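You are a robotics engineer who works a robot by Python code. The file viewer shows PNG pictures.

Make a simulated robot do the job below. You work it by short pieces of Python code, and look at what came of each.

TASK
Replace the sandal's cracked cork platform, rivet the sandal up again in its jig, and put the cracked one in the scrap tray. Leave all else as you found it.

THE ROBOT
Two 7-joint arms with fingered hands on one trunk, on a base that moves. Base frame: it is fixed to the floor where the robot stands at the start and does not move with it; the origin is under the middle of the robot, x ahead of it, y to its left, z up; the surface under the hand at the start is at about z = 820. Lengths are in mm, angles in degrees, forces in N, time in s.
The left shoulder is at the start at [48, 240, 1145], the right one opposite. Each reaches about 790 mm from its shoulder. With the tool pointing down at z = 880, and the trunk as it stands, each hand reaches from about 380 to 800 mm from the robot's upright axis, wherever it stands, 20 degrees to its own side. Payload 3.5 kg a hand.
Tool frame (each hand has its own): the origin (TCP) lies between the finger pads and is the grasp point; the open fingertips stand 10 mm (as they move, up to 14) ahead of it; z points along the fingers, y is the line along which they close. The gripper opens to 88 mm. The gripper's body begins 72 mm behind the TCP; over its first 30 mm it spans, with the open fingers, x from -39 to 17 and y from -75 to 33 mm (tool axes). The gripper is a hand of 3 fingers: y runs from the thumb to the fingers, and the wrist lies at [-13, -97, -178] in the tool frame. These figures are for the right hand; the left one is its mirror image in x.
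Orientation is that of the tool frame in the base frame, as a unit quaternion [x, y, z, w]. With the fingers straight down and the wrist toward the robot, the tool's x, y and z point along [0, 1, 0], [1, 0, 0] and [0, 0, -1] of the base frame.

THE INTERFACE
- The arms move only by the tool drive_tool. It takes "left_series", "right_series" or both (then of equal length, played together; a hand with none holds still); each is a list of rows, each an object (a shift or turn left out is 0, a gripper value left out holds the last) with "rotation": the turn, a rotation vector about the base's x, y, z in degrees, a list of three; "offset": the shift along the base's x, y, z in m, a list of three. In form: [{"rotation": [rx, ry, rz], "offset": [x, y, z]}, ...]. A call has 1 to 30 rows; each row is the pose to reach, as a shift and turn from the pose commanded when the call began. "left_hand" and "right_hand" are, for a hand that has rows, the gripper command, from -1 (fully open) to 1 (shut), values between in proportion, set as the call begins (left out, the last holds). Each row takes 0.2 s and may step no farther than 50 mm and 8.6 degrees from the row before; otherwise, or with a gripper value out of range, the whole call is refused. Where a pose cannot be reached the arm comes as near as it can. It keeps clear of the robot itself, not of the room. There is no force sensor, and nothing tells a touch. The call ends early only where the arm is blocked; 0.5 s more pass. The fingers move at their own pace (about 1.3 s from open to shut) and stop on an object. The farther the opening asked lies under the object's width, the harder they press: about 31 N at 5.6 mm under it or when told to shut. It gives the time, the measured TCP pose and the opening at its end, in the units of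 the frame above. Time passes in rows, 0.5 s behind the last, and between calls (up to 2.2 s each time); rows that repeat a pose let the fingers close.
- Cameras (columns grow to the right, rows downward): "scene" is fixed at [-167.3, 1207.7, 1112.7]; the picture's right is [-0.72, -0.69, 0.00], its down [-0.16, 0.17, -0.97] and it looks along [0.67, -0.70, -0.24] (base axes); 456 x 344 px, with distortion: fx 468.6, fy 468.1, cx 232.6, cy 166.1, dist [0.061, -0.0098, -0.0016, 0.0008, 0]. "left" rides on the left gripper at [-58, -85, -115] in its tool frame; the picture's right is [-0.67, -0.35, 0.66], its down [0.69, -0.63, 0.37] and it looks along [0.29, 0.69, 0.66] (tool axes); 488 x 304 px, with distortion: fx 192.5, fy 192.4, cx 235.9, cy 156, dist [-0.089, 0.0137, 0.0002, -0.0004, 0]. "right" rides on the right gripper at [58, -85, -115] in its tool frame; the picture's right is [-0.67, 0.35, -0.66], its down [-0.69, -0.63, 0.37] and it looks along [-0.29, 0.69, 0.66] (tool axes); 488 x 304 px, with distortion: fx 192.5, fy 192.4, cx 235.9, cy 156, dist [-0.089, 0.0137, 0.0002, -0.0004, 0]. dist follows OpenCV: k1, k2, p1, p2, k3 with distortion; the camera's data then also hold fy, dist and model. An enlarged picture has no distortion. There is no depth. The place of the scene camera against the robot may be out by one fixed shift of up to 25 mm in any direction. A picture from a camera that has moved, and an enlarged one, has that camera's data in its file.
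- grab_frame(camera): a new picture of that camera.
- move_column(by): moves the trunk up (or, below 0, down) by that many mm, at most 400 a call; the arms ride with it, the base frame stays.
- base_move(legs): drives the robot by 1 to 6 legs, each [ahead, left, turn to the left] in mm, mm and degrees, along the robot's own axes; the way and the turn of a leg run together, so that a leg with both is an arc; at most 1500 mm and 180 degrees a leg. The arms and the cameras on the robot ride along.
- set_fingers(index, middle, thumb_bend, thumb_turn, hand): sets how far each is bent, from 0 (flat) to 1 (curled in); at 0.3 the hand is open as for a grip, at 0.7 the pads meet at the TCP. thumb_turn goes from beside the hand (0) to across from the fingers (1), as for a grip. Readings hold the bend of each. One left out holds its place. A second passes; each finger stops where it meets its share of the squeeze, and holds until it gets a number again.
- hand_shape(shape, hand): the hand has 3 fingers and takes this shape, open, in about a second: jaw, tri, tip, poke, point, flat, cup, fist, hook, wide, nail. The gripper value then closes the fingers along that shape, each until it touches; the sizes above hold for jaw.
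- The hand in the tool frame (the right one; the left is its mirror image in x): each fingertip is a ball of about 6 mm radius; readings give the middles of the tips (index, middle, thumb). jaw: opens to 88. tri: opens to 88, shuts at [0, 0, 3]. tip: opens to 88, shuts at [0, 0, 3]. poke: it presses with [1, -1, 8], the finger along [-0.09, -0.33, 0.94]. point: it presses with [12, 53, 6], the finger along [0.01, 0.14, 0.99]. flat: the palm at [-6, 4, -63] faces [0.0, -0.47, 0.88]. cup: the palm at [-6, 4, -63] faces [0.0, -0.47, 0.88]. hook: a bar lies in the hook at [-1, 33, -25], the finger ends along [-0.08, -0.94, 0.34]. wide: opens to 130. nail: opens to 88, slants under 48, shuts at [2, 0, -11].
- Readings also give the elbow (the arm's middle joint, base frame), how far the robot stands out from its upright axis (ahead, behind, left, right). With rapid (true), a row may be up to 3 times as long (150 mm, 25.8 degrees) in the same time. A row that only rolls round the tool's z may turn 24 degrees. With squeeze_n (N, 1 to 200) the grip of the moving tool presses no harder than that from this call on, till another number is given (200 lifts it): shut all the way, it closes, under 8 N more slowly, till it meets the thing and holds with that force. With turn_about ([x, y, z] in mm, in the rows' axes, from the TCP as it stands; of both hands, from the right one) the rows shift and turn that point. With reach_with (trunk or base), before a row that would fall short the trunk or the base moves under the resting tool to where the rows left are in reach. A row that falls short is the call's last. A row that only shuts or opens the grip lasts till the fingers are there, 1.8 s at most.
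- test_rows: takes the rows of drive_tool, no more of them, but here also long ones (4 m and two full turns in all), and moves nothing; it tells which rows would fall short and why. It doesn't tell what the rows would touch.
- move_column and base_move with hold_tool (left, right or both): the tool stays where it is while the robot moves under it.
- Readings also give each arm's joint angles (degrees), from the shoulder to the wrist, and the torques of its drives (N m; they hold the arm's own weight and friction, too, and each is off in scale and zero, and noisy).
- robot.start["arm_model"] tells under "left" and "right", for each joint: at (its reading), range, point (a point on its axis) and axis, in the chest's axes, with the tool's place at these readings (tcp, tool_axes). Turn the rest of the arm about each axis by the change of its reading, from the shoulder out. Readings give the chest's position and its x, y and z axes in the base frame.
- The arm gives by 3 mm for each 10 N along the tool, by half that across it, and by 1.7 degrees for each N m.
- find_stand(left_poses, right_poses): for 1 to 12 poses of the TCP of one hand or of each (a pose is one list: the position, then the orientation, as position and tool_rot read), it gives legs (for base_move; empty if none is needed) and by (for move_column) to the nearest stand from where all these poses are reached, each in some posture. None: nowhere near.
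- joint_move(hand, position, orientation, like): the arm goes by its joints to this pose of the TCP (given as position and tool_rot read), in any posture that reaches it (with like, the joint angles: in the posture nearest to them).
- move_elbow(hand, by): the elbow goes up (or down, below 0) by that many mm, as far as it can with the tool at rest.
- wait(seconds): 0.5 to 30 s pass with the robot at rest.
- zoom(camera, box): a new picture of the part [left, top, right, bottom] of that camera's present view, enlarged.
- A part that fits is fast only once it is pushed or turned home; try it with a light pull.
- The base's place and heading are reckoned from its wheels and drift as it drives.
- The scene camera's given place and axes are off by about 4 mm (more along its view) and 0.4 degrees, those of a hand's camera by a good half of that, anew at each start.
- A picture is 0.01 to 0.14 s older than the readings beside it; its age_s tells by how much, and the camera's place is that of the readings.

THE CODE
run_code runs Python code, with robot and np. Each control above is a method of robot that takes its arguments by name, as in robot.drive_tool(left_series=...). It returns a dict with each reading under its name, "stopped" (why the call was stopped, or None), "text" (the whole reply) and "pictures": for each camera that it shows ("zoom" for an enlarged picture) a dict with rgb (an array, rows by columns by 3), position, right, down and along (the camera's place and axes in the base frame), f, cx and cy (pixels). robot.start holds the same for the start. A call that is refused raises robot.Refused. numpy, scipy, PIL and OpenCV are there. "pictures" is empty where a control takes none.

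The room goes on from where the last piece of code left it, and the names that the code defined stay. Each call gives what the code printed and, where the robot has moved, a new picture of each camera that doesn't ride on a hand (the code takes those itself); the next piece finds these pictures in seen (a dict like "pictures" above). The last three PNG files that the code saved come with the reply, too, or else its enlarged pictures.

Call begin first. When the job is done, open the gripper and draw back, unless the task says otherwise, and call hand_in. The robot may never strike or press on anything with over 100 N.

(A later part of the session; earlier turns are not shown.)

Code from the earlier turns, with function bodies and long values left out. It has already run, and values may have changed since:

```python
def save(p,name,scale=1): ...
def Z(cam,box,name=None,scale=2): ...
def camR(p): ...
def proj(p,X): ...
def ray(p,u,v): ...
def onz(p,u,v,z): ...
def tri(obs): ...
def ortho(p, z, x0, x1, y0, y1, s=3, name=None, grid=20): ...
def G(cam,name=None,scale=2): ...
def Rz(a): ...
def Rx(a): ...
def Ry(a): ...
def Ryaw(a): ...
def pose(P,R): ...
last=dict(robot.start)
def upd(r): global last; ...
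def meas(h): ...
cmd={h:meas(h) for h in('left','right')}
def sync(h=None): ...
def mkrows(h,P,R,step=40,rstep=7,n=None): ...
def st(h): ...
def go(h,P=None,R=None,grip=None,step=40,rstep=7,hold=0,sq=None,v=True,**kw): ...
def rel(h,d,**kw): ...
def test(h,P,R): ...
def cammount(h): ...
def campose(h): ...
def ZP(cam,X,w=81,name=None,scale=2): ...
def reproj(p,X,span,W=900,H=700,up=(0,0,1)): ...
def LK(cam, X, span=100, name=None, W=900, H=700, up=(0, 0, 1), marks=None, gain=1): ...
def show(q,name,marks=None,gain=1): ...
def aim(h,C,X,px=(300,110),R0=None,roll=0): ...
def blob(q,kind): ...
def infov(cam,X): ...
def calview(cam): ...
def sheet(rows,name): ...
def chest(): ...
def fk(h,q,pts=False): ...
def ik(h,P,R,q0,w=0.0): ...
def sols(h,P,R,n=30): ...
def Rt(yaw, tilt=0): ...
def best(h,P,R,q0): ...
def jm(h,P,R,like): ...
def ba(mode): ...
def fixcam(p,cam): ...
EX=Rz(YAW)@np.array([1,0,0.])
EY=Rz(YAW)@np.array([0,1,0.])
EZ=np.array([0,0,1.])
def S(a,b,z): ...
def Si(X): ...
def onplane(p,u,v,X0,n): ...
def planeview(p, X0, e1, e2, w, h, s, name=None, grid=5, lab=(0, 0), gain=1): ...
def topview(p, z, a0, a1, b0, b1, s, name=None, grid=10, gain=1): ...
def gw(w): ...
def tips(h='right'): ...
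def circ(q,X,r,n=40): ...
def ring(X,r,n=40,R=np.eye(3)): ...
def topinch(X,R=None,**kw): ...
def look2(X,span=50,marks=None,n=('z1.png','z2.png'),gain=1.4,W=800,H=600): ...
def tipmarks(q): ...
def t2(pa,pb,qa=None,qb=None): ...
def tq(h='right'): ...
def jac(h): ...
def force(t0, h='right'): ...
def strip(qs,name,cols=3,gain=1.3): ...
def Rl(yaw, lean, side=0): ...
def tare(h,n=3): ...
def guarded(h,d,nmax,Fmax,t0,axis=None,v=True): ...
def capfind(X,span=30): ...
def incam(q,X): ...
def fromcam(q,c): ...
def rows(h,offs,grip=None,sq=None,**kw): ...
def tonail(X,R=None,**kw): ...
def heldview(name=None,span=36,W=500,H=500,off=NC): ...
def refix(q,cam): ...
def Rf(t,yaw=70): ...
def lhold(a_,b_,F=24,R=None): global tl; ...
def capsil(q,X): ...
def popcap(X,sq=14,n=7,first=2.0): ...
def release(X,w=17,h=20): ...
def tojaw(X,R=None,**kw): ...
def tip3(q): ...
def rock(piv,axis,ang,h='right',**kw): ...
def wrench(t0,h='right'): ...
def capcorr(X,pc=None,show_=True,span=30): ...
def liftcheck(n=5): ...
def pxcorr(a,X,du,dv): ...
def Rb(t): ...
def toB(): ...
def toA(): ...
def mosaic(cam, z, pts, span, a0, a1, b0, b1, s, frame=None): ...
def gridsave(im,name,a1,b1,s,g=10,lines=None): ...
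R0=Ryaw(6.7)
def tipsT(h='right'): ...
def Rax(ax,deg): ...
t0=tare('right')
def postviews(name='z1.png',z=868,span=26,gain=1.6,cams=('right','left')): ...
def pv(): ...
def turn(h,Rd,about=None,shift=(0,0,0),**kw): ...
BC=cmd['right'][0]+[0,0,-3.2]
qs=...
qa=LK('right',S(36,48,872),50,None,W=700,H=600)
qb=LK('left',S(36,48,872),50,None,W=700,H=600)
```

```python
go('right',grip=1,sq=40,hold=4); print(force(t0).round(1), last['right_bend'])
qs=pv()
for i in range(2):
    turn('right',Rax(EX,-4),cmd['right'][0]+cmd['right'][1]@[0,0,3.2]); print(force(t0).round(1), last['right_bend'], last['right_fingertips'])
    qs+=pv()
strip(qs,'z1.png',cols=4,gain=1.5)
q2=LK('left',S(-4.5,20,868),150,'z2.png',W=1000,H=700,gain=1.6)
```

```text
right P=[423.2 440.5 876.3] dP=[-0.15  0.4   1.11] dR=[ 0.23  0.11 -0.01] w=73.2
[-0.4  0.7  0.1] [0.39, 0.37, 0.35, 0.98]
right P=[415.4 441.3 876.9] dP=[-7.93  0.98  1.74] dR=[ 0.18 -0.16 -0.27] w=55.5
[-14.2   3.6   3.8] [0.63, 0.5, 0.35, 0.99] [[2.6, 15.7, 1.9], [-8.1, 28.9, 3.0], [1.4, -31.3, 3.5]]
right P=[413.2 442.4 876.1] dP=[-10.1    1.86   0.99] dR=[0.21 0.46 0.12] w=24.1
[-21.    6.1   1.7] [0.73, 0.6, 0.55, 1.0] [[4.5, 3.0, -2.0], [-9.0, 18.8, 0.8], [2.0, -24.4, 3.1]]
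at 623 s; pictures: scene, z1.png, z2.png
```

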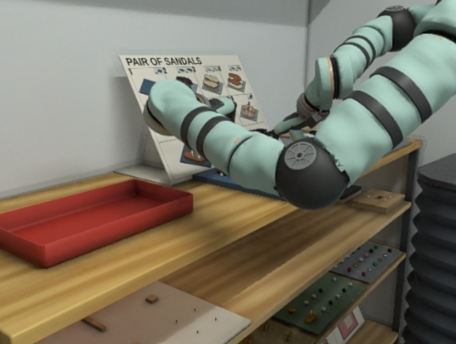

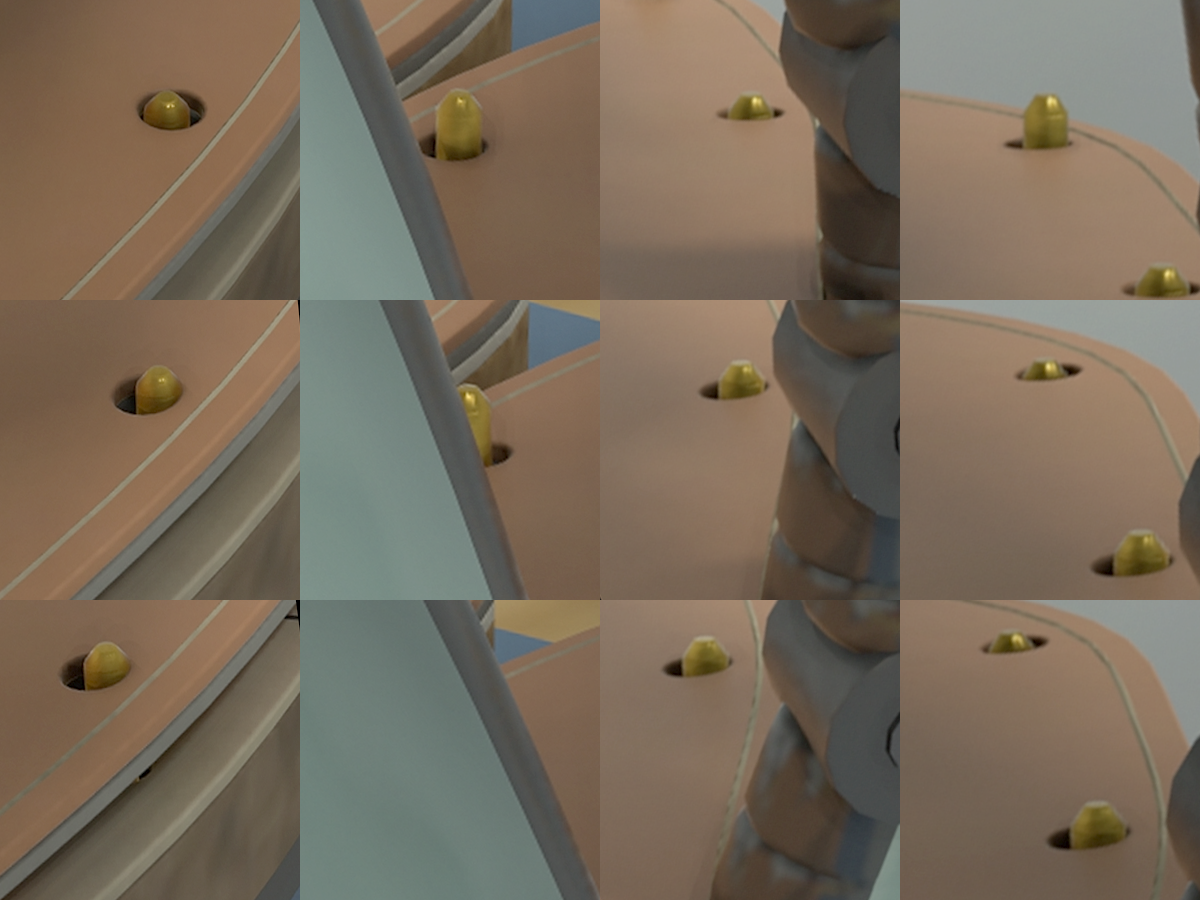

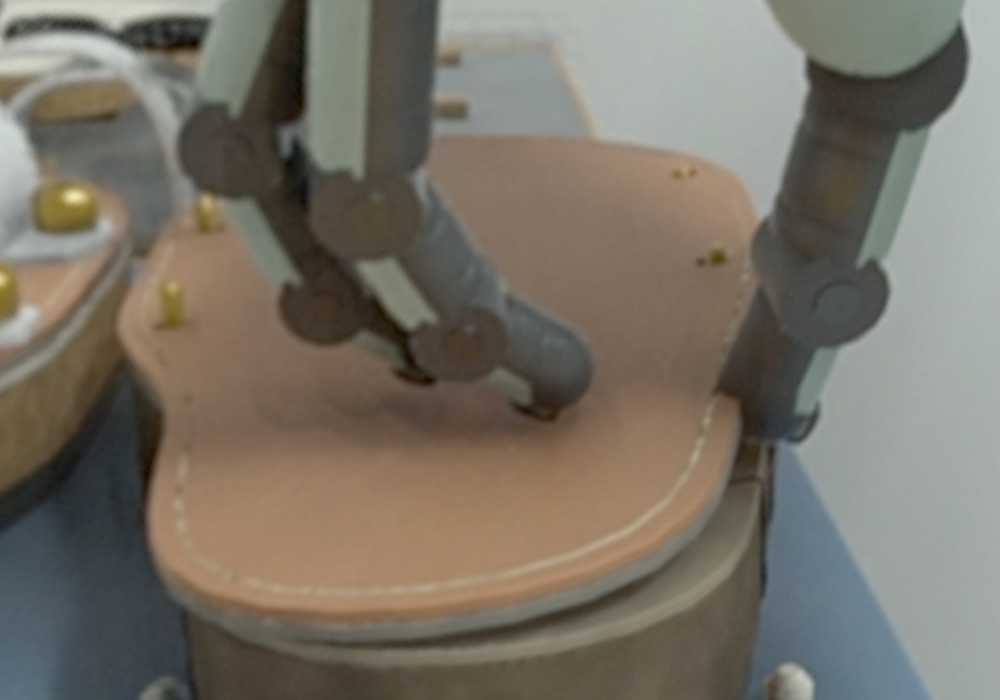

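```python
go('right',grip=gw(40),sq=8,hold=2); print(force(t0).round(1))
go('right',grip=gw(55),hold=2); print(force(t0).round(1))
go('right',grip=gw(68),hold=2); print(force(t0).round(1))
q1=LK('left',S(-4.5,20,862),190,None,W=1000,H=600,gain=1.6)
go('right',grip=-1,hold=3); print(force(t0).round(1))
q2=LK('left',S(-4.5,20,862),190,None,W=1000,H=600,gain=1.6)
strip([q1,q2],'z2.png',cols=1,gain=1.6)
r=G('right','r.png',2)
```

```text
right P=[421.8 441.9 877.8] dP=[-1.5   1.36  2.69] dR=[-0.22 -0.39  0.05] w=43.0
[-4.9  2.9  7.1]
right P=[423.  441.7 875.6] dP=[-0.3   1.16  0.49] dR=[-0.08 -0.06  0.01] w=55.6
[-3.4  3.   1.4]
right P=[423.7 441.7 874.7] dP=[ 0.4   1.16 -0.41] dR=[-0.17  0.02  0.  ] w=68.6
[-2.9  1.9  1.2]
right P=[424.4 441.7 875.3] dP=[1.1  1.16 0.19] dR=[-0.17  0.02  0.  ] w=82.4
[-0.9  0.7  1.2]
at 630 s; pictures: scene, z2.png, r.png
```

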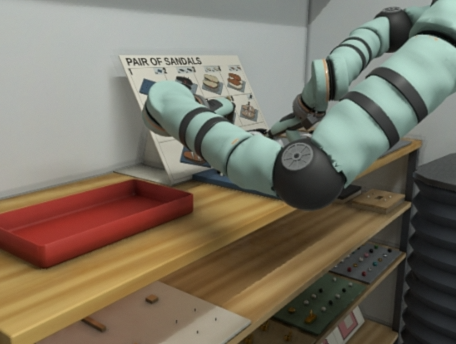

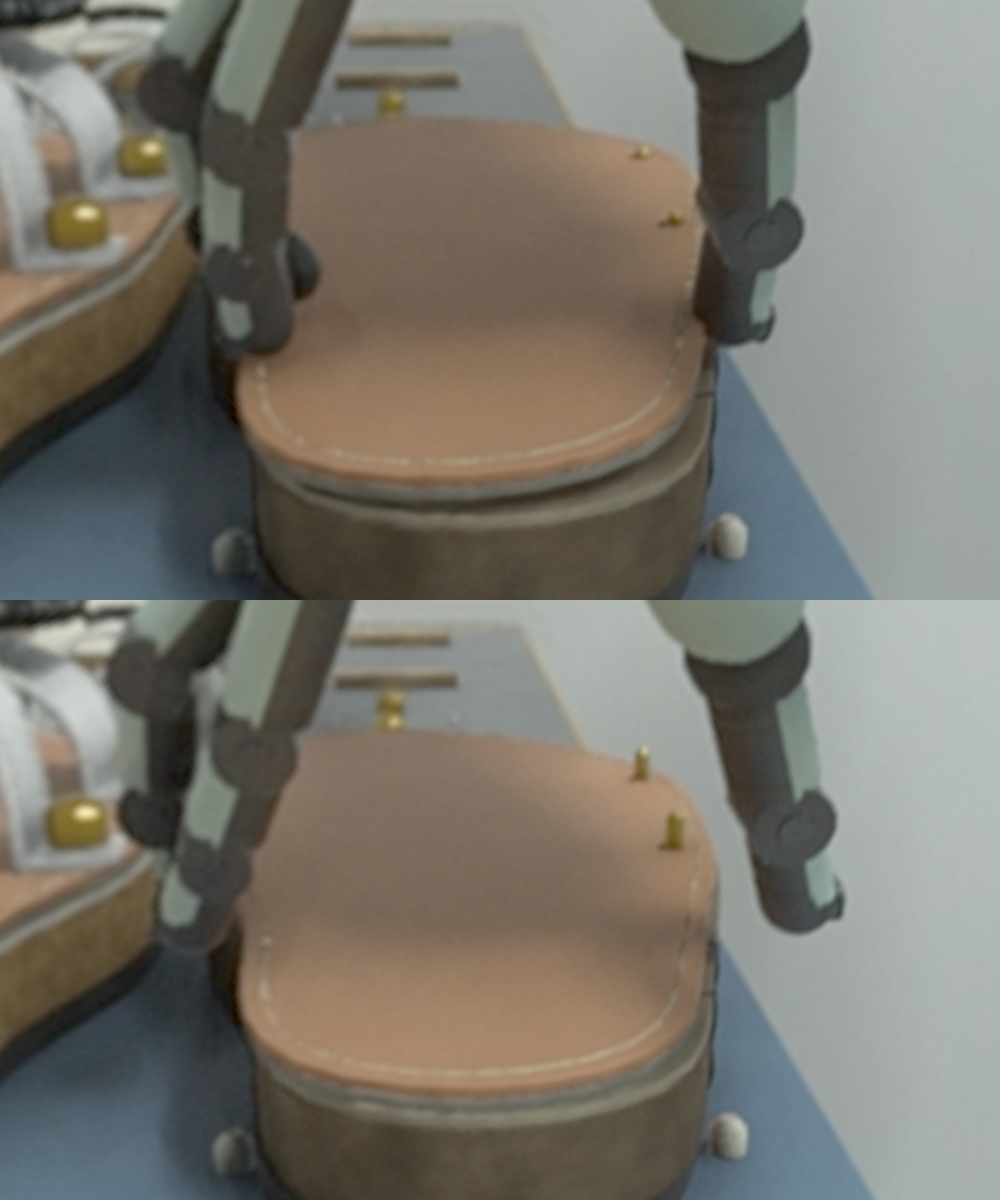

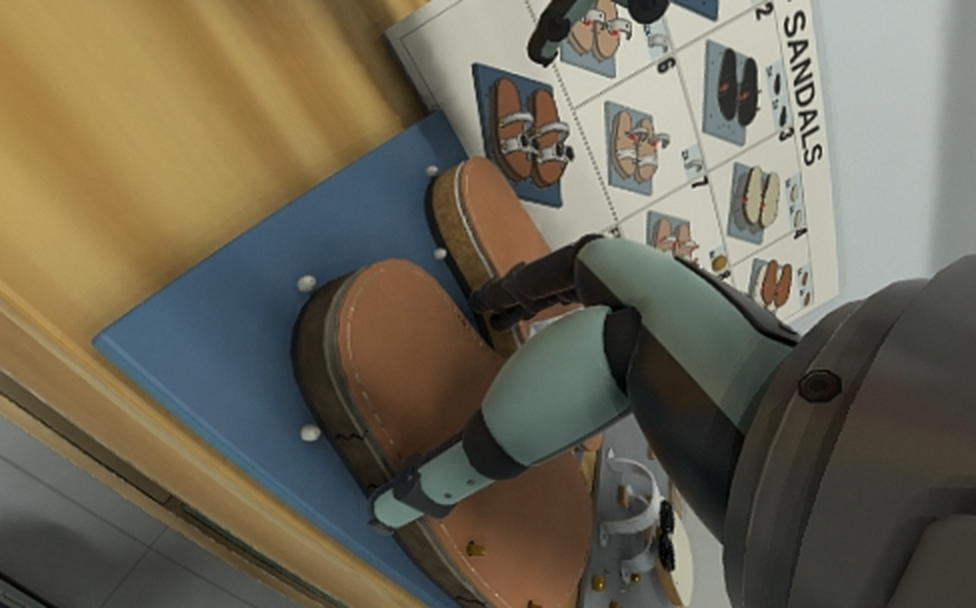

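```python
go('right',S(-2,40,930),R0,sq=10)
def shape(s,h='right'):
    global last
    r=robot.hand_shape(shape=s,hand=h); upd(r); return r
try:
    r_=shape('wide')
except Exception as e:
    print('ERR',e)
print(last['right_gripper_width'],last['right_fingertips'],last['right_bend'])
qs=[LK('left',S(-2,40,965),200,None,W=700,H=500)]
for g in [-0.8,-0.66,-0.5]:
    go('right',grip=g,hold=3,v=False)
    print(g,last['right_gripper_width'],last['right_fingertips'],last['right_bend'])
    qs.append(LK('left',S(-2,40,965),200,None,W=700,H=500))
strip(qs,'z2.png',cols=2,gain=1.6)
```

```text
right P=[425.9 426.4 931.6] dP=[0.61 0.2  1.6 ] dR=[-0.08 -0.09 -0.21] w=81.1
129.1 [[5.0, 69.2, -11.7], [-9.8, 70.1, -9.7], [0.3, -69.5, -11.7]] [0.14, 0.16, 0.0, 1.0]
-0.8 116.6 [[4.9, 62.9, -6.6], [-10.1, 64.0, -6.1], [0.6, -64.7, -7.2]] [0.2, 0.2, 0.0, 1.0]
-0.66 107.6 [[5.3, 59.7, -4.2], [-8.8, 60.0, -3.2], [0.9, -60.0, -3.6]] [0.23, 0.23, 0.0, 1.0]
-0.5 96.1 [[4.8, 53.8, 0.3], [-9.3, 55.0, 0.1], [-0.2, -55.3, -1.8]] [0.27, 0.27, 0.19, 0.97]
at 637 s; pictures: scene, z2.png
```

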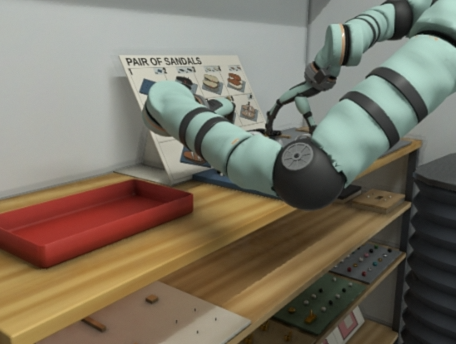

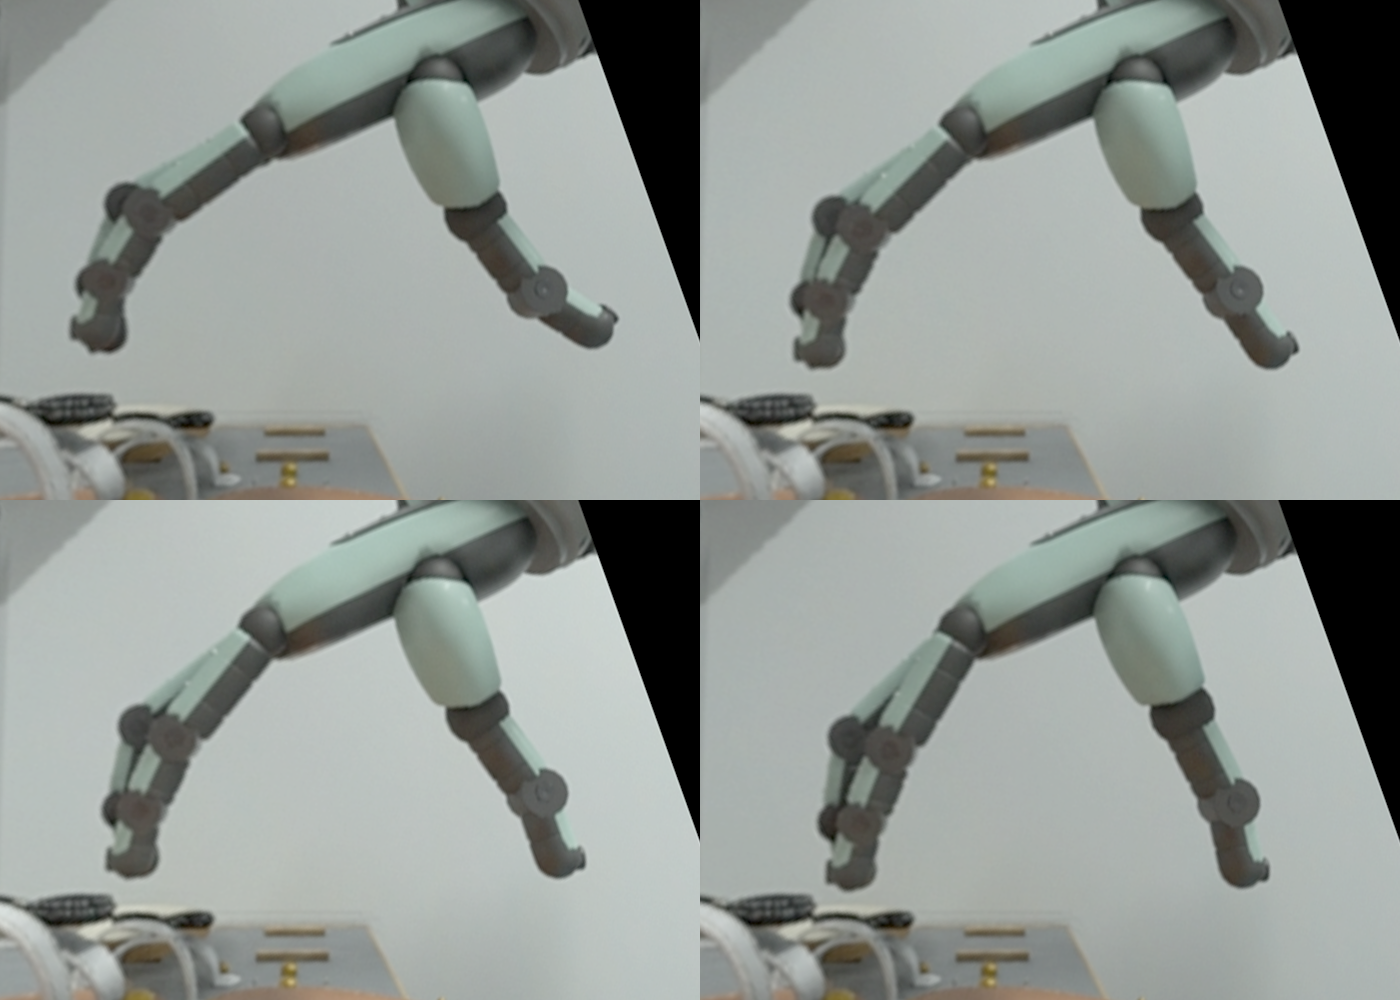

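```python
def gW(w): return 1-2*w/130
acc={100:[],109:[]}
for i in range(4):
    for w in (109,100):
        go('right',grip=gW(w),hold=2,sq=20,v=False)
        acc[w].append(last['right_fingertips'])
        if i==3:
            qs.append(LK('left',S(-2,40,945),150,None,W=1200,H=500))
for w in acc: print(w,np.mean(acc[w],0).round(1).tolist(),np.std(acc[w],0).round(1).tolist())
strip(qs[-2:],'z2.png',cols=1,gain=1.7)
```

```text
100 [[4.9, 55.2, -0.6], [-9.0, 56.4, 0.2], [0.4, -56.0, -1.4]] [[0.4, 0.8, 0.4], [0.1, 0.4, 0.1], [0.1, 0.3, 0.3]]
109 [[5.0, 60.2, -3.8], [-8.8, 60.3, -2.6], [-0.2, -61.0, -4.4]] [[0.2, 0.2, 0.3], [0.2, 0.4, 0.3], [0.2, 0.5, 0.5]]
at 648 s; pictures: scene, z2.png
```

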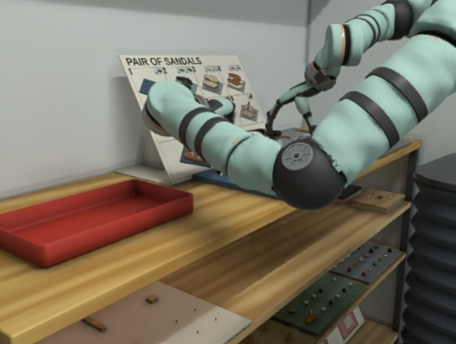

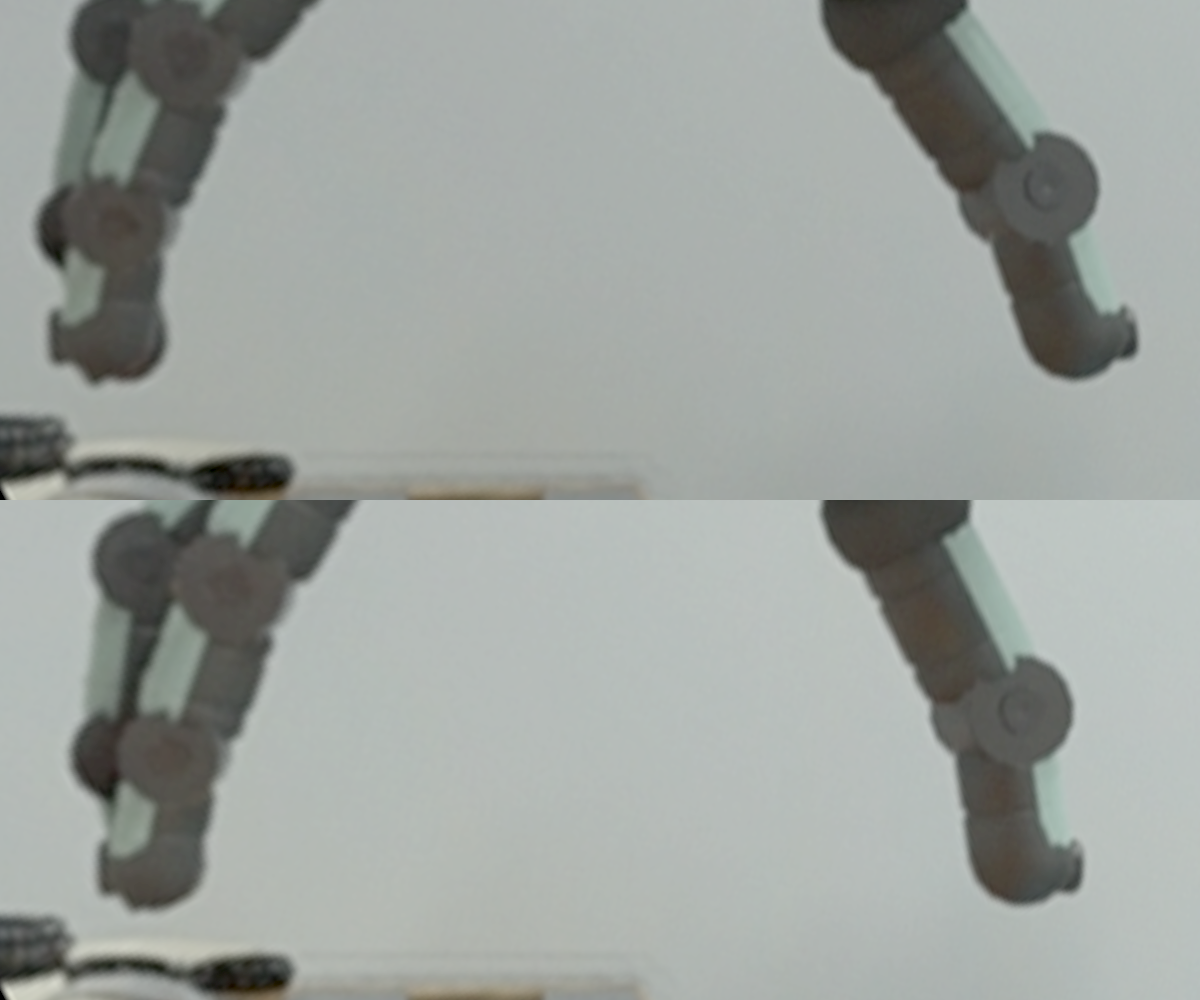

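```python
RW=Rax(EY,-1.0)@R0
go('right',S(-1.2,-6,900),RW,grip=gW(108.5),sq=20)
r=G('right','r.png',2)
topview(r,865.5,-70,90,-100,80,5,'t.png',grid=10,gain=1.2)
go('right',S(-1.2,-6,872),RW,step=10)
qa=LK('right',S(59,-8,868),50,None,W=700,H=600)
qb=LK('left',S(59,-8,868),50,None,W=700,H=600)
qc=LK('right',S(-56,-8,868),50,None,W=700,H=600)
qd=LK('left',S(-56,-8,868),50,None,W=700,H=600)
strip([qa,qb,qc,qd],'z1.png',cols=2,gain=1.7)
```

```text
right P=[433.4 380.  900.7] dP=[ 1.95 -0.61  0.7 ] dR=[-0.05 -0.14 -0.05] w=108.8
right P=[430.8 381.3 873.2] dP=[-0.65  0.69  1.2 ] dR=[-0.06  0.02 -0.21] w=108.9
at 649 s; pictures: scene, r.png, t.png, z1.png
```

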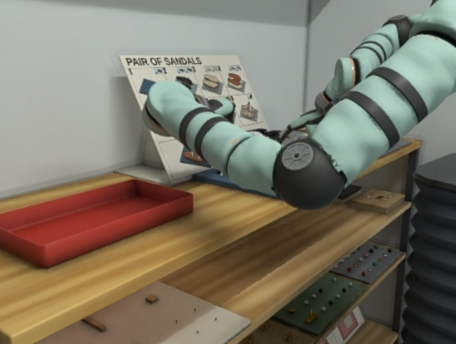

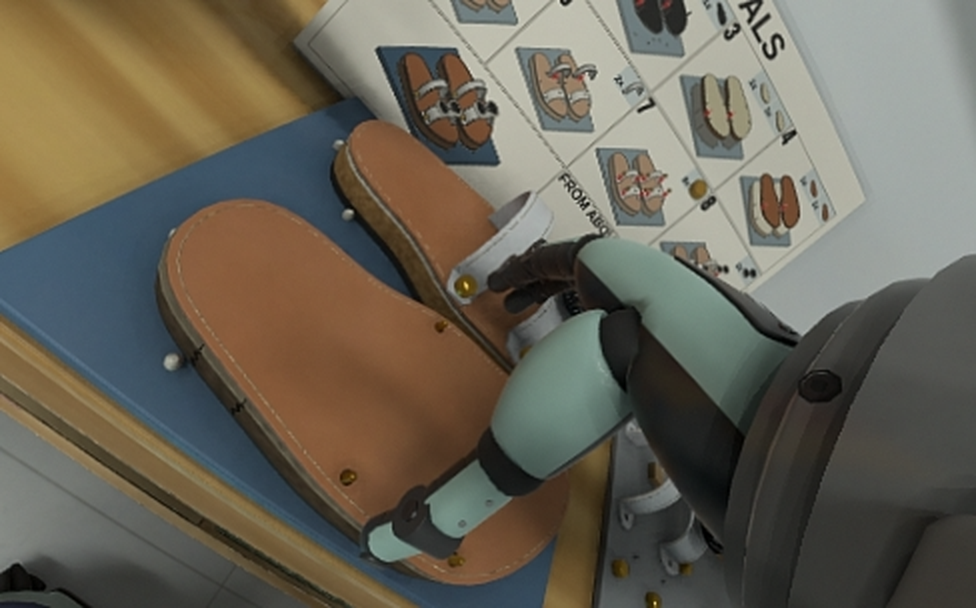

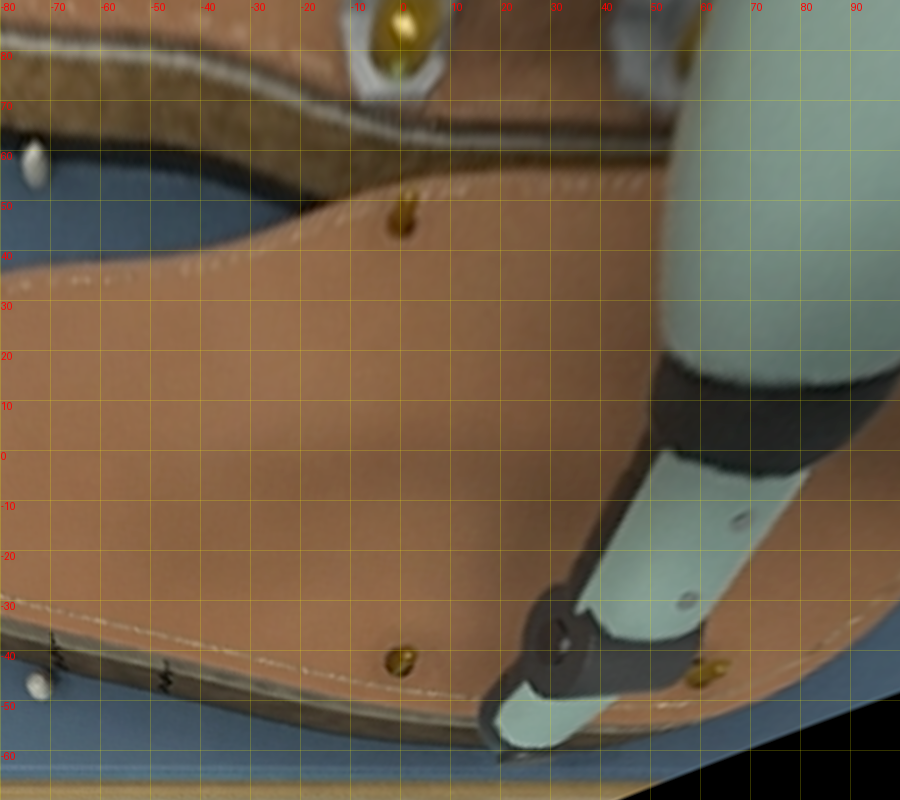

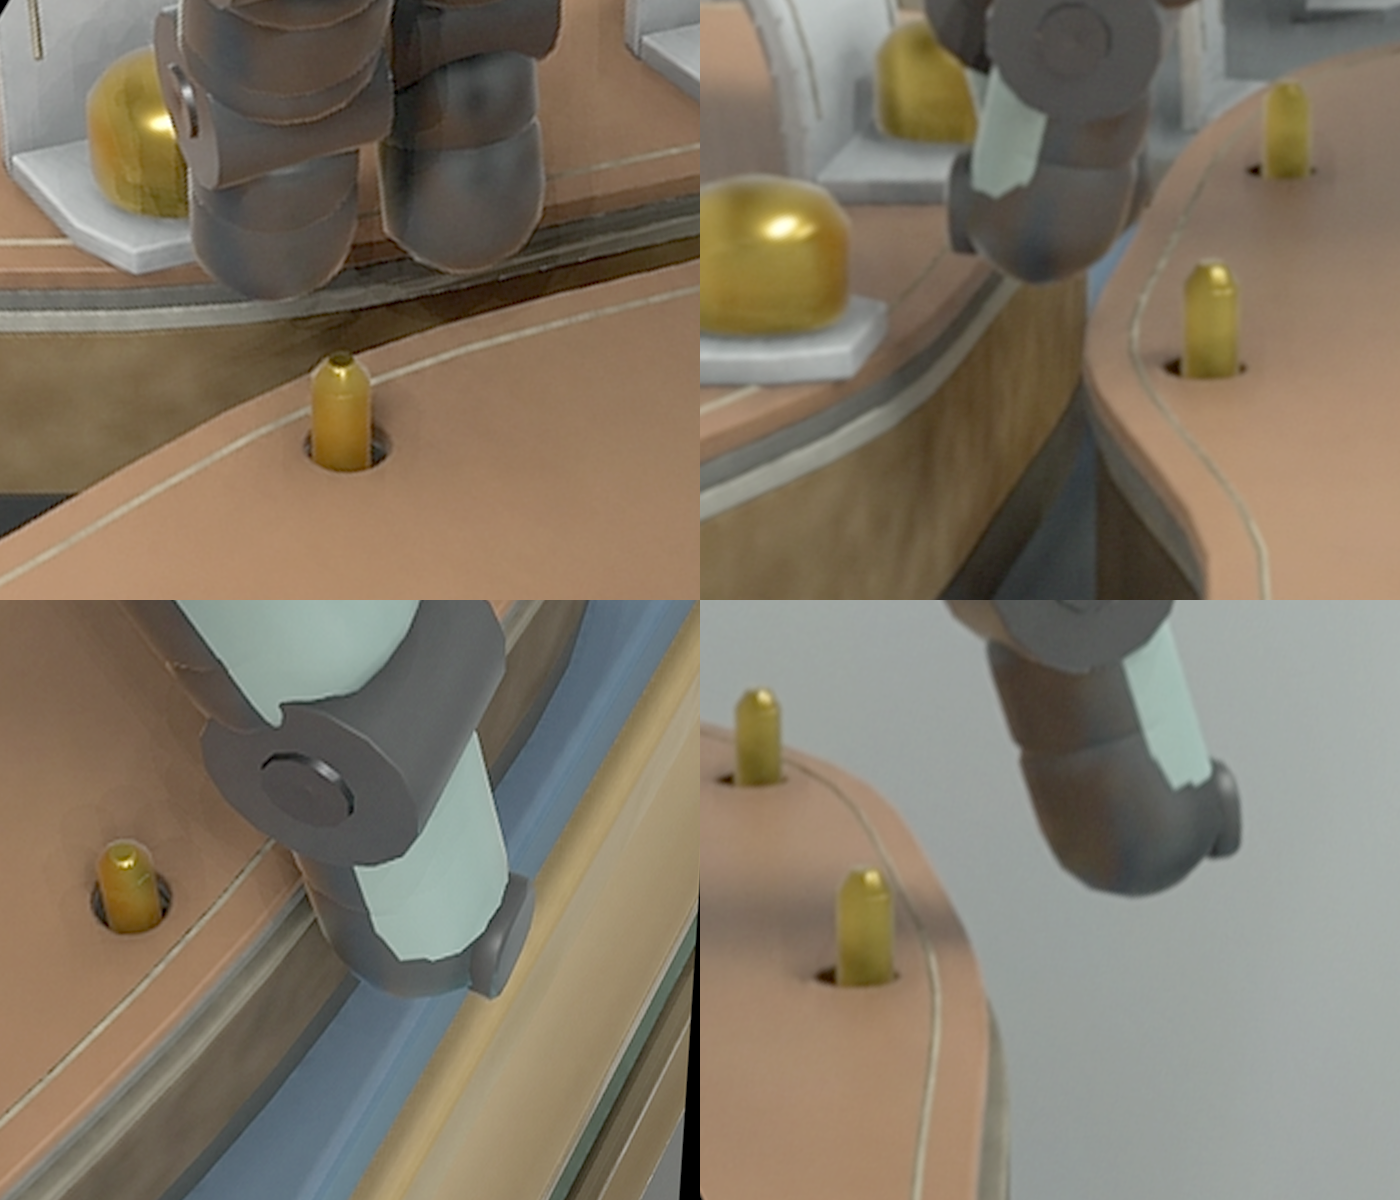

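```python
rel('right',[0,0,-2.3],v=False)
t0=tare('right')
q0=LK('left',S(52,-2,868),60,None,W=700,H=500)
rel('right',-4*EX,v=False); print(force(t0).round(1))
for i in range(10):
    rel('right',-1*EX,v=False); f=force(t0); print(Si(cmd['right'][0]).round(1),f.round(1))
    if f[0]>4.0: break
q1=LK('left',S(52,-2,868),60,None,W=700,H=500)
strip([q0,q1],'z1.png',cols=2,gain=1.7)
```

```text
[ 0.7  0.5 -1. ]
[ -6.2  -6.  869.7] [ 0.7  0.9 -1. ]
[ -7.2  -6.  869.7] [ 0.4  0.  -0.4]
[ -8.2  -6.  869.7] [-0.3  0.4  0.8]
[ -9.2  -6.  869.7] [0.4 0.2 0.7]
[-10.2  -6.  869.7] [ 0.9 -0.4  1.2]
[-11.2  -6.  869.7] [1.7 0.  1.2]
[-12.2  -6.  869.7] [ 1.9 -0.3  2.9]
[-13.2  -6.  869.7] [ 0.9 -1.   6.1]
[-14.2  -6.  869.7] [ 2.  -0.5  5. ]
[-15.2  -6.  869.7] [ 1.3 -0.8  6.6]
at 657 s; pictures: scene, z1.png
```

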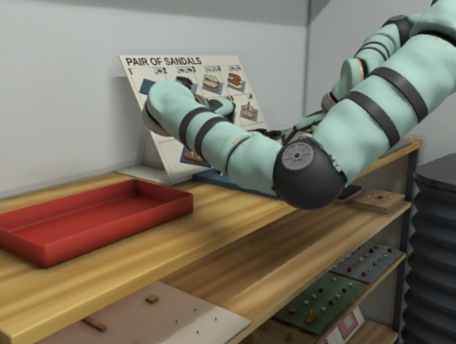

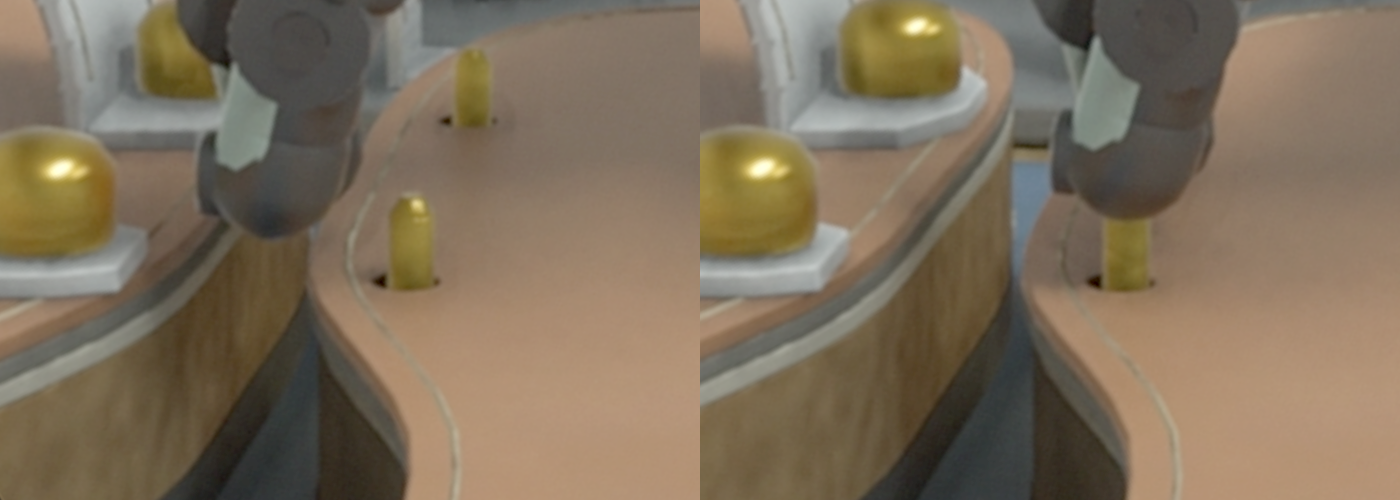

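```python
rel('right',[0,0,4],v=False)
go('right',S(-1.3,-6,873),RW,v=False)
go('right',S(-1.3,-6,870),RW)
t0=tare('right')
for z in [868,866,864.5,863,861.6]:
    go('right',S(-1.3,-6,z),RW,v=False); f=force(t0); print(z,f.round(1))
    if f[2]>4: break
def gripviews(bb=-8,z=866,name='z1.png',span=50):
    qa=LK('right',S(57,bb,z),span,None,W=600,H=450)
    qb=LK('left',S(57,bb,z),span,None,W=600,H=450)
    qc=LK('right',S(-56,bb,z),span,None,W=600,H=450)
    qd=LK('left',S(-56,bb,z),span,None,W=600,H=450)
    strip([qa,qb,qc,qd],name,cols=2,gain=1.7)
gripviews()
```

```text
right P=[431.9 380.9 869.7] dP=[ 0.55  0.3  -0.3 ] dR=[-0.14 -0.06 -0.05] w=108.7
868 [ 0.1 -0.2  0.1]
866 [-0.1 -0.   0.4]
864.5 [0.7 0.1 0.5]
863 [ 0.  -0.2  3.6]
861.6 [ 0.4 -1.1  4.1]
at 662 s; pictures: scene, z1.png
```

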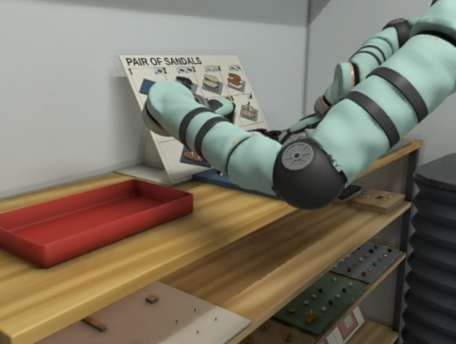

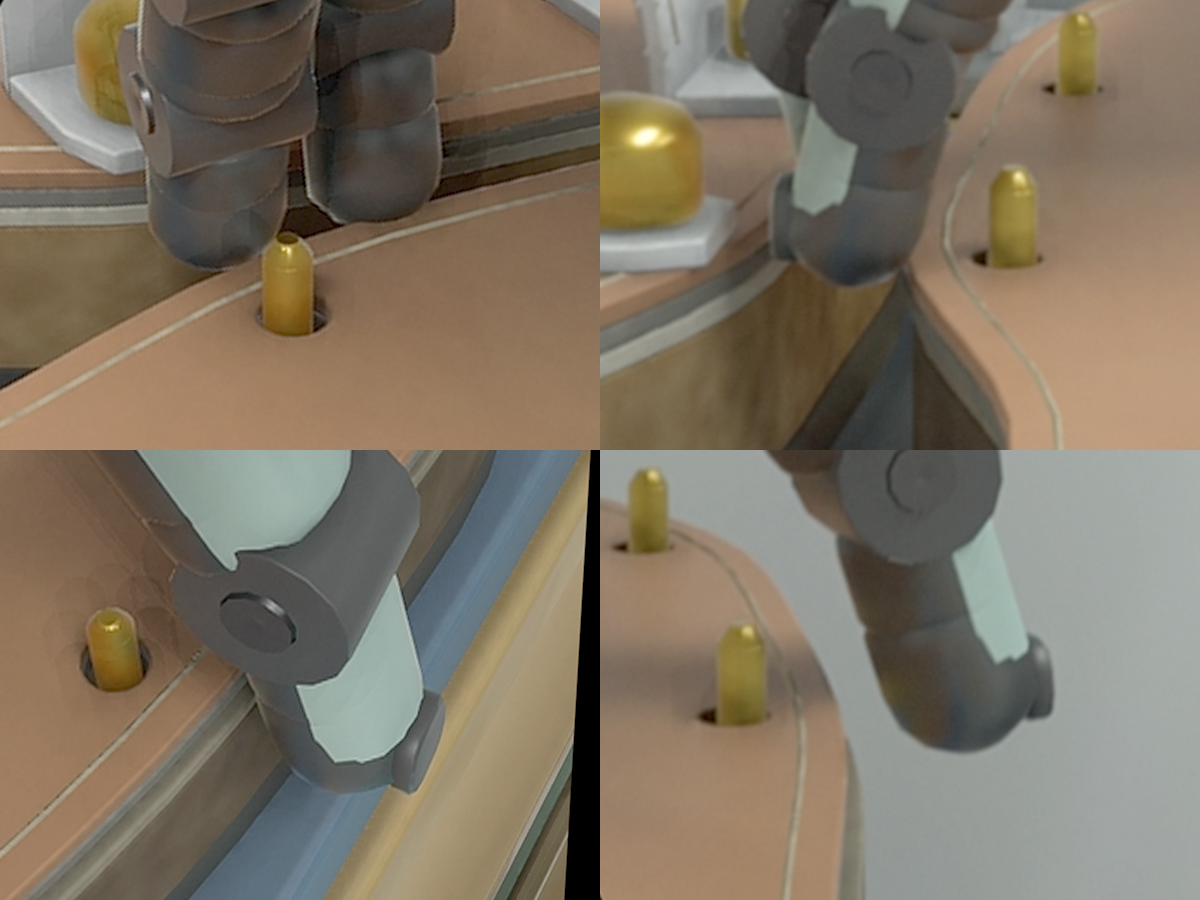

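```python
go('right',grip=1,sq=5,hold=6); print(force(t0).round(1),last['right_fingertips'])
gripviews()
```

```text
right P=[432.1 381.3 864. ] dP=[0.75 0.7  2.4 ] dR=[-0.13 -0.22 -0.05] w=105.5
[ 1.1 -0.2  3.8] [[6.8, 56.9, -3.2], [-9.2, 61.6, -2.4], [-0.5, -56.5, -1.5]]
at 664 s; pictures: scene, z1.png
```

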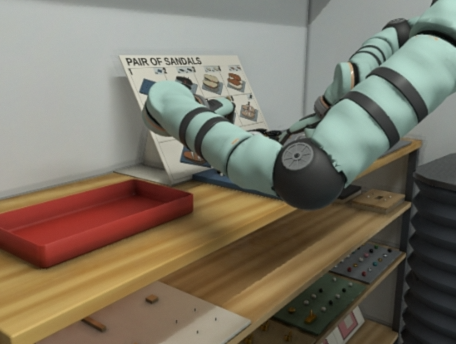

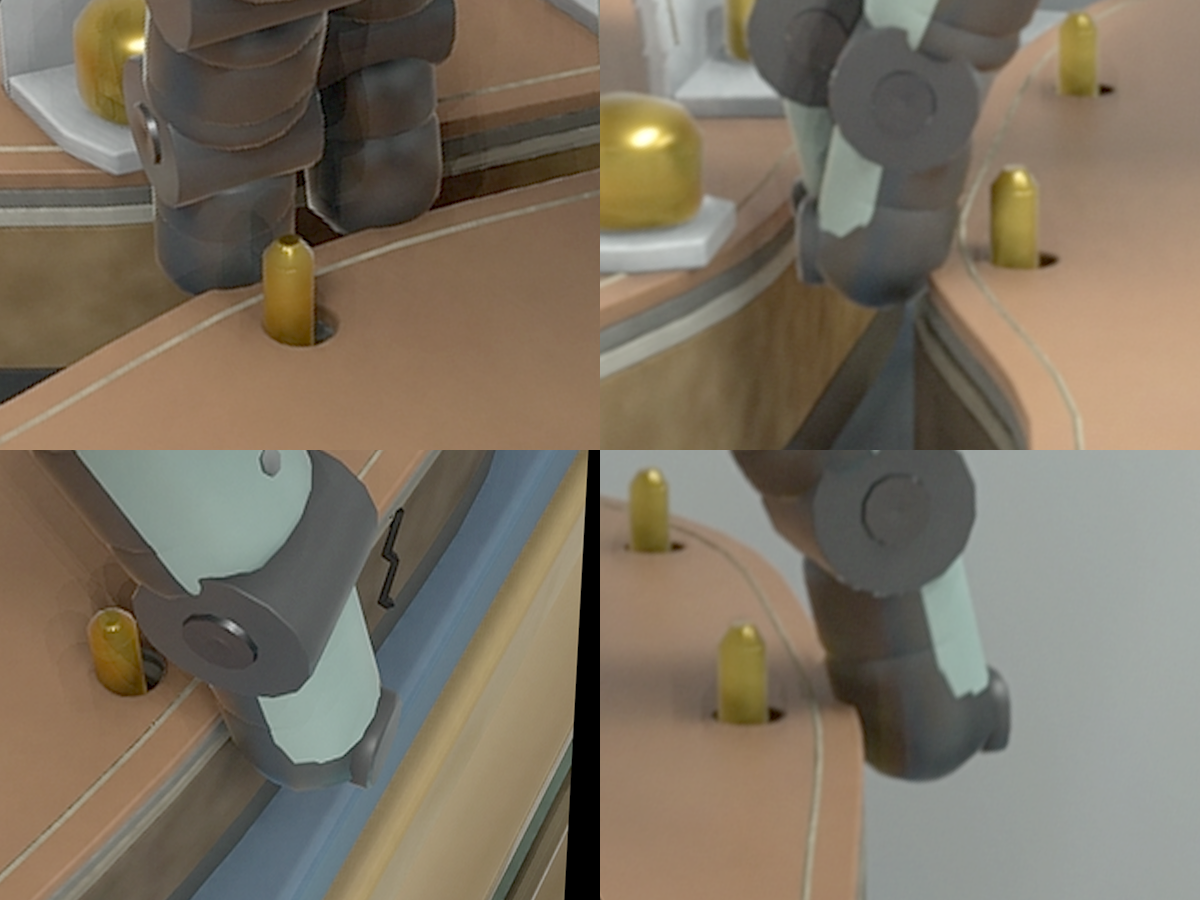

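```python
go('right',grip=1,sq=8,hold=4); print(force(t0).round(1),last['right_fingertips'])
TH=cmd['right'][0]-56*EX
turn('right',Rax(EY,1.0),TH); print(force(t0).round(1),last['right_fingertips'])
gripviews()
```

```text
right P=[431.9 381.4 864.4] dP=[0.55 0.8  2.8 ] dR=[-0.03 -0.46 -0.05] w=103.3
[ 0.5 -0.4  5.3] [[4.6, 56.1, -1.7], [-9.2, 60.1, -3.0], [-0.2, -56.3, -1.9]]
right P=[431.9 382.4 863.2] dP=[0.56 1.81 2.58] dR=[ 0.1  -0.4   0.03] w=103.1
[ 0.6 -1.4  7.7] [[4.6, 56.1, -1.7], [-9.2, 60.1, -3.0], [-0.2, -56.3, -1.9]]
at 665 s; pictures: scene, z1.png
```

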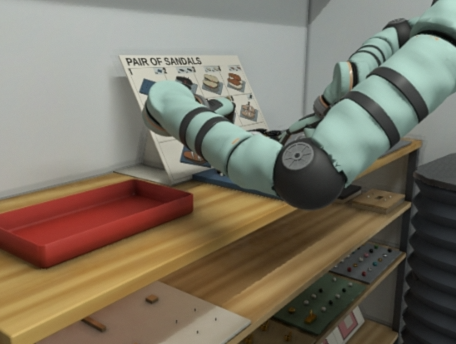

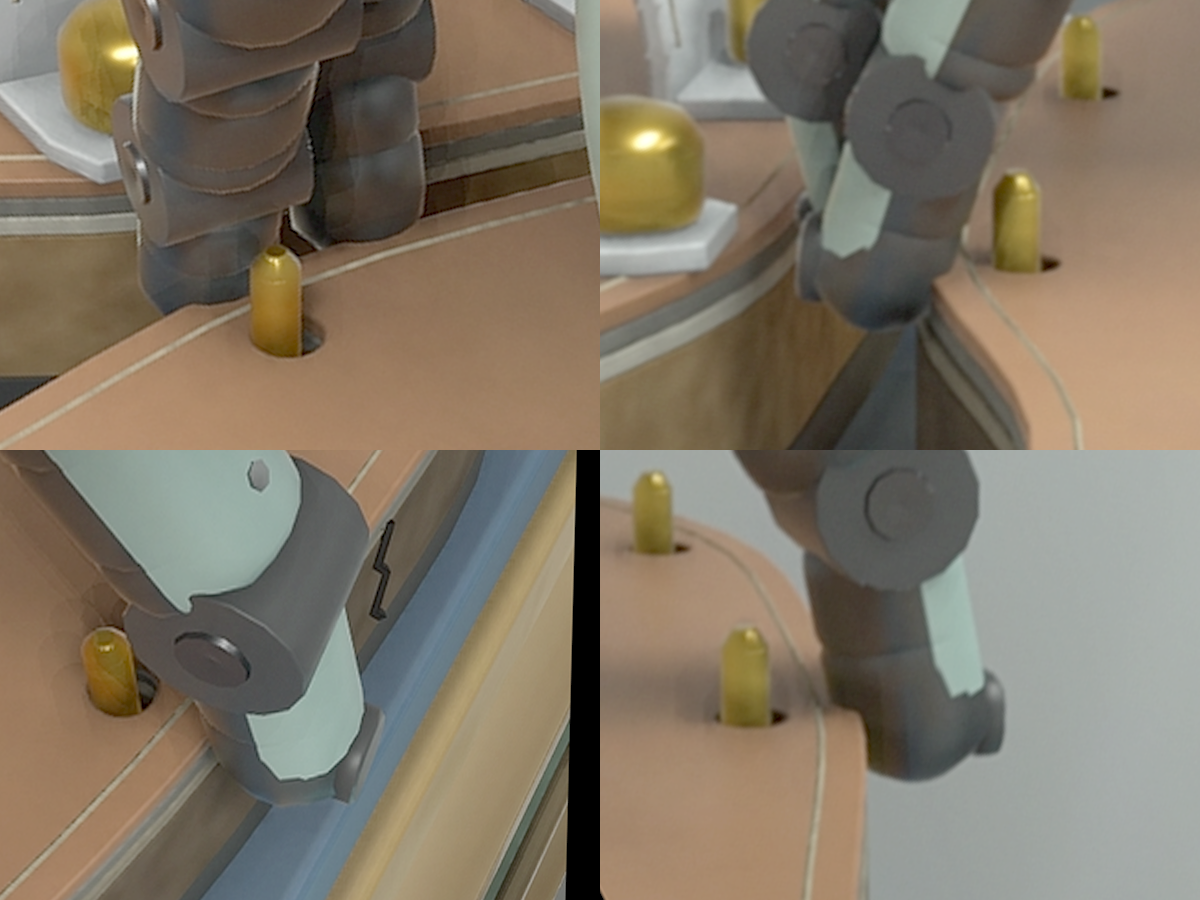

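```python
go('right',grip=gW(108.5),sq=6,hold=2,v=False)
rel('right',[0,0,8])
RW=Rax(EZ,4)@Rax(EY,0.0)@R0
go('right',S(-2.0,-2.5,869),RW)
t0=tare('right')
for z in [866,864.5,863,861.8,860.8]:
    go('right',S(-2.0,-2.5,z),RW,v=False); f=force(t0); print(z,f.round(1))
    if f[2]>3: break
gripviews(-4)
```

```text
right P=[431.3 382.2 867.1] dP=[-0.04  1.61 -1.52] dR=[0.08 0.09 0.11] w=106.5
right P=[430.4 384.8 869.4] dP=[0.15 0.81 0.4 ] dR=[-0.1   0.23  0.01] w=108.3
866 [-0.3 -0.3  0.5]
864.5 [-0.3 -0.5  1.7]
863 [ 0.  -0.2  1.6]
861.8 [ 1.2 -0.4  0.6]
860.8 [1.  0.  1.4]
at 672 s; pictures: scene, z1.png
```

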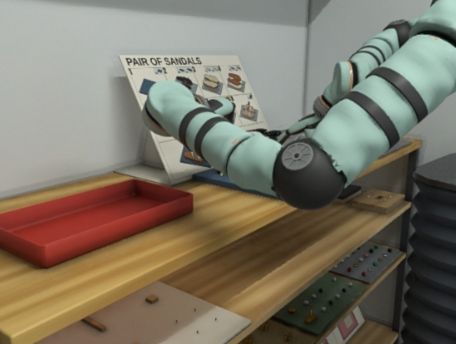

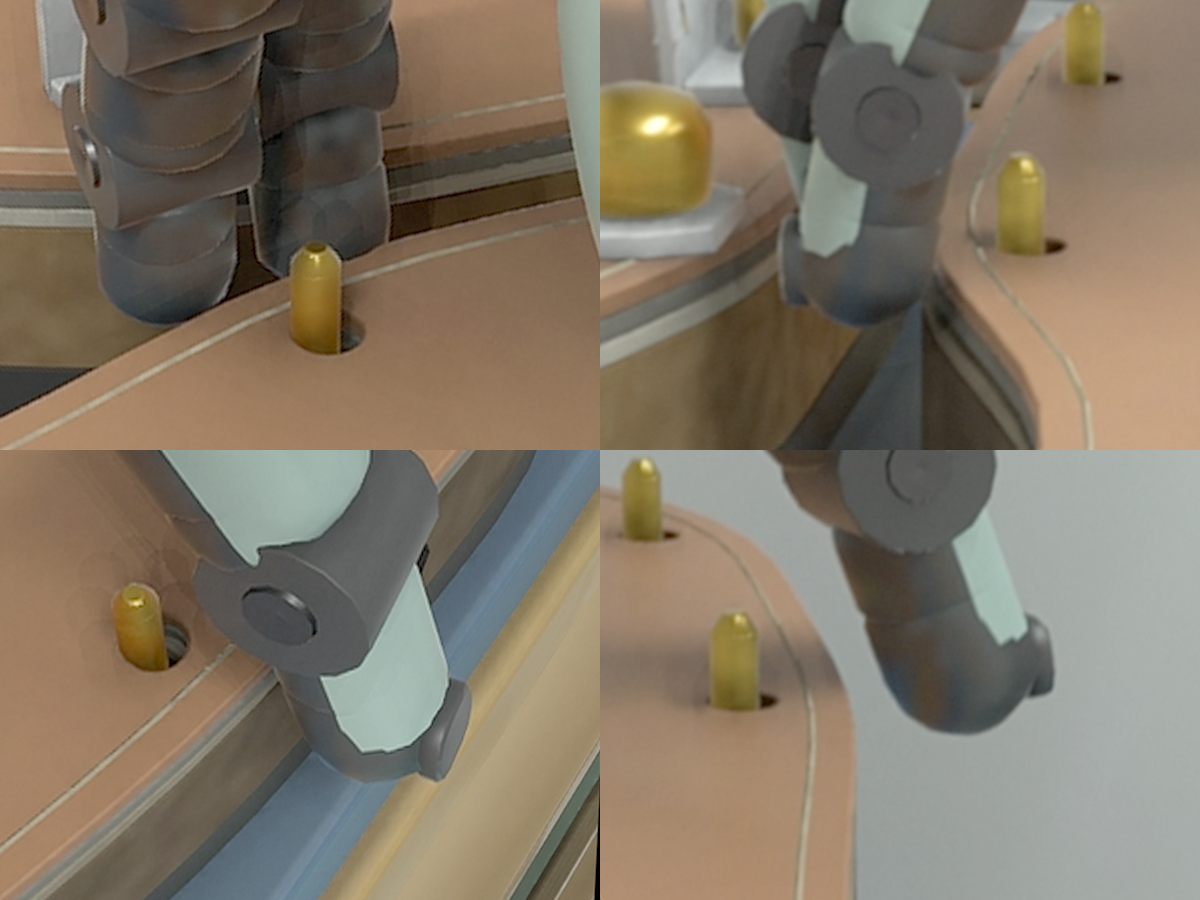

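```python
RW=Rax(EZ,4)@Rax(EY,-0.4)@R0
go('right',S(-1.3,-2.5,861.5),RW,v=False); print(force(t0).round(1))
go('right',grip=1,sq=7,hold=6); print(force(t0).round(1),last['right_fingertips'])
gripviews(-4)
rel('right',[0,0,2.5]); print(force(t0).round(1),last['right_fingertips'])
q2=LK('left',S(-2,20,862),150,'z2.png',W=1000,H=800,gain=1.6)
```

```text
[ 0.4 -0.4  1.6]
right P=[432.2 385.6 862.1] dP=[1.26 1.53 0.6 ] dR=[0.12 0.09 0.01] w=105.3
[1.2 0.3 1.5] [[5.0, 57.2, -2.6], [-8.5, 59.9, -1.8], [0.4, -56.0, -2.0]]
right P=[431.2 385.2 863.9] dP=[ 0.26  1.13 -0.1 ] dR=[0.1  0.25 0.01] w=105.3
[ 0.5  0.2 -1.2] [[5.1, 55.9, -2.0], [-9.7, 58.5, -1.6], [0.4, -56.0, -2.0]]
at 675 s; pictures: scene, z1.png, z2.png
```

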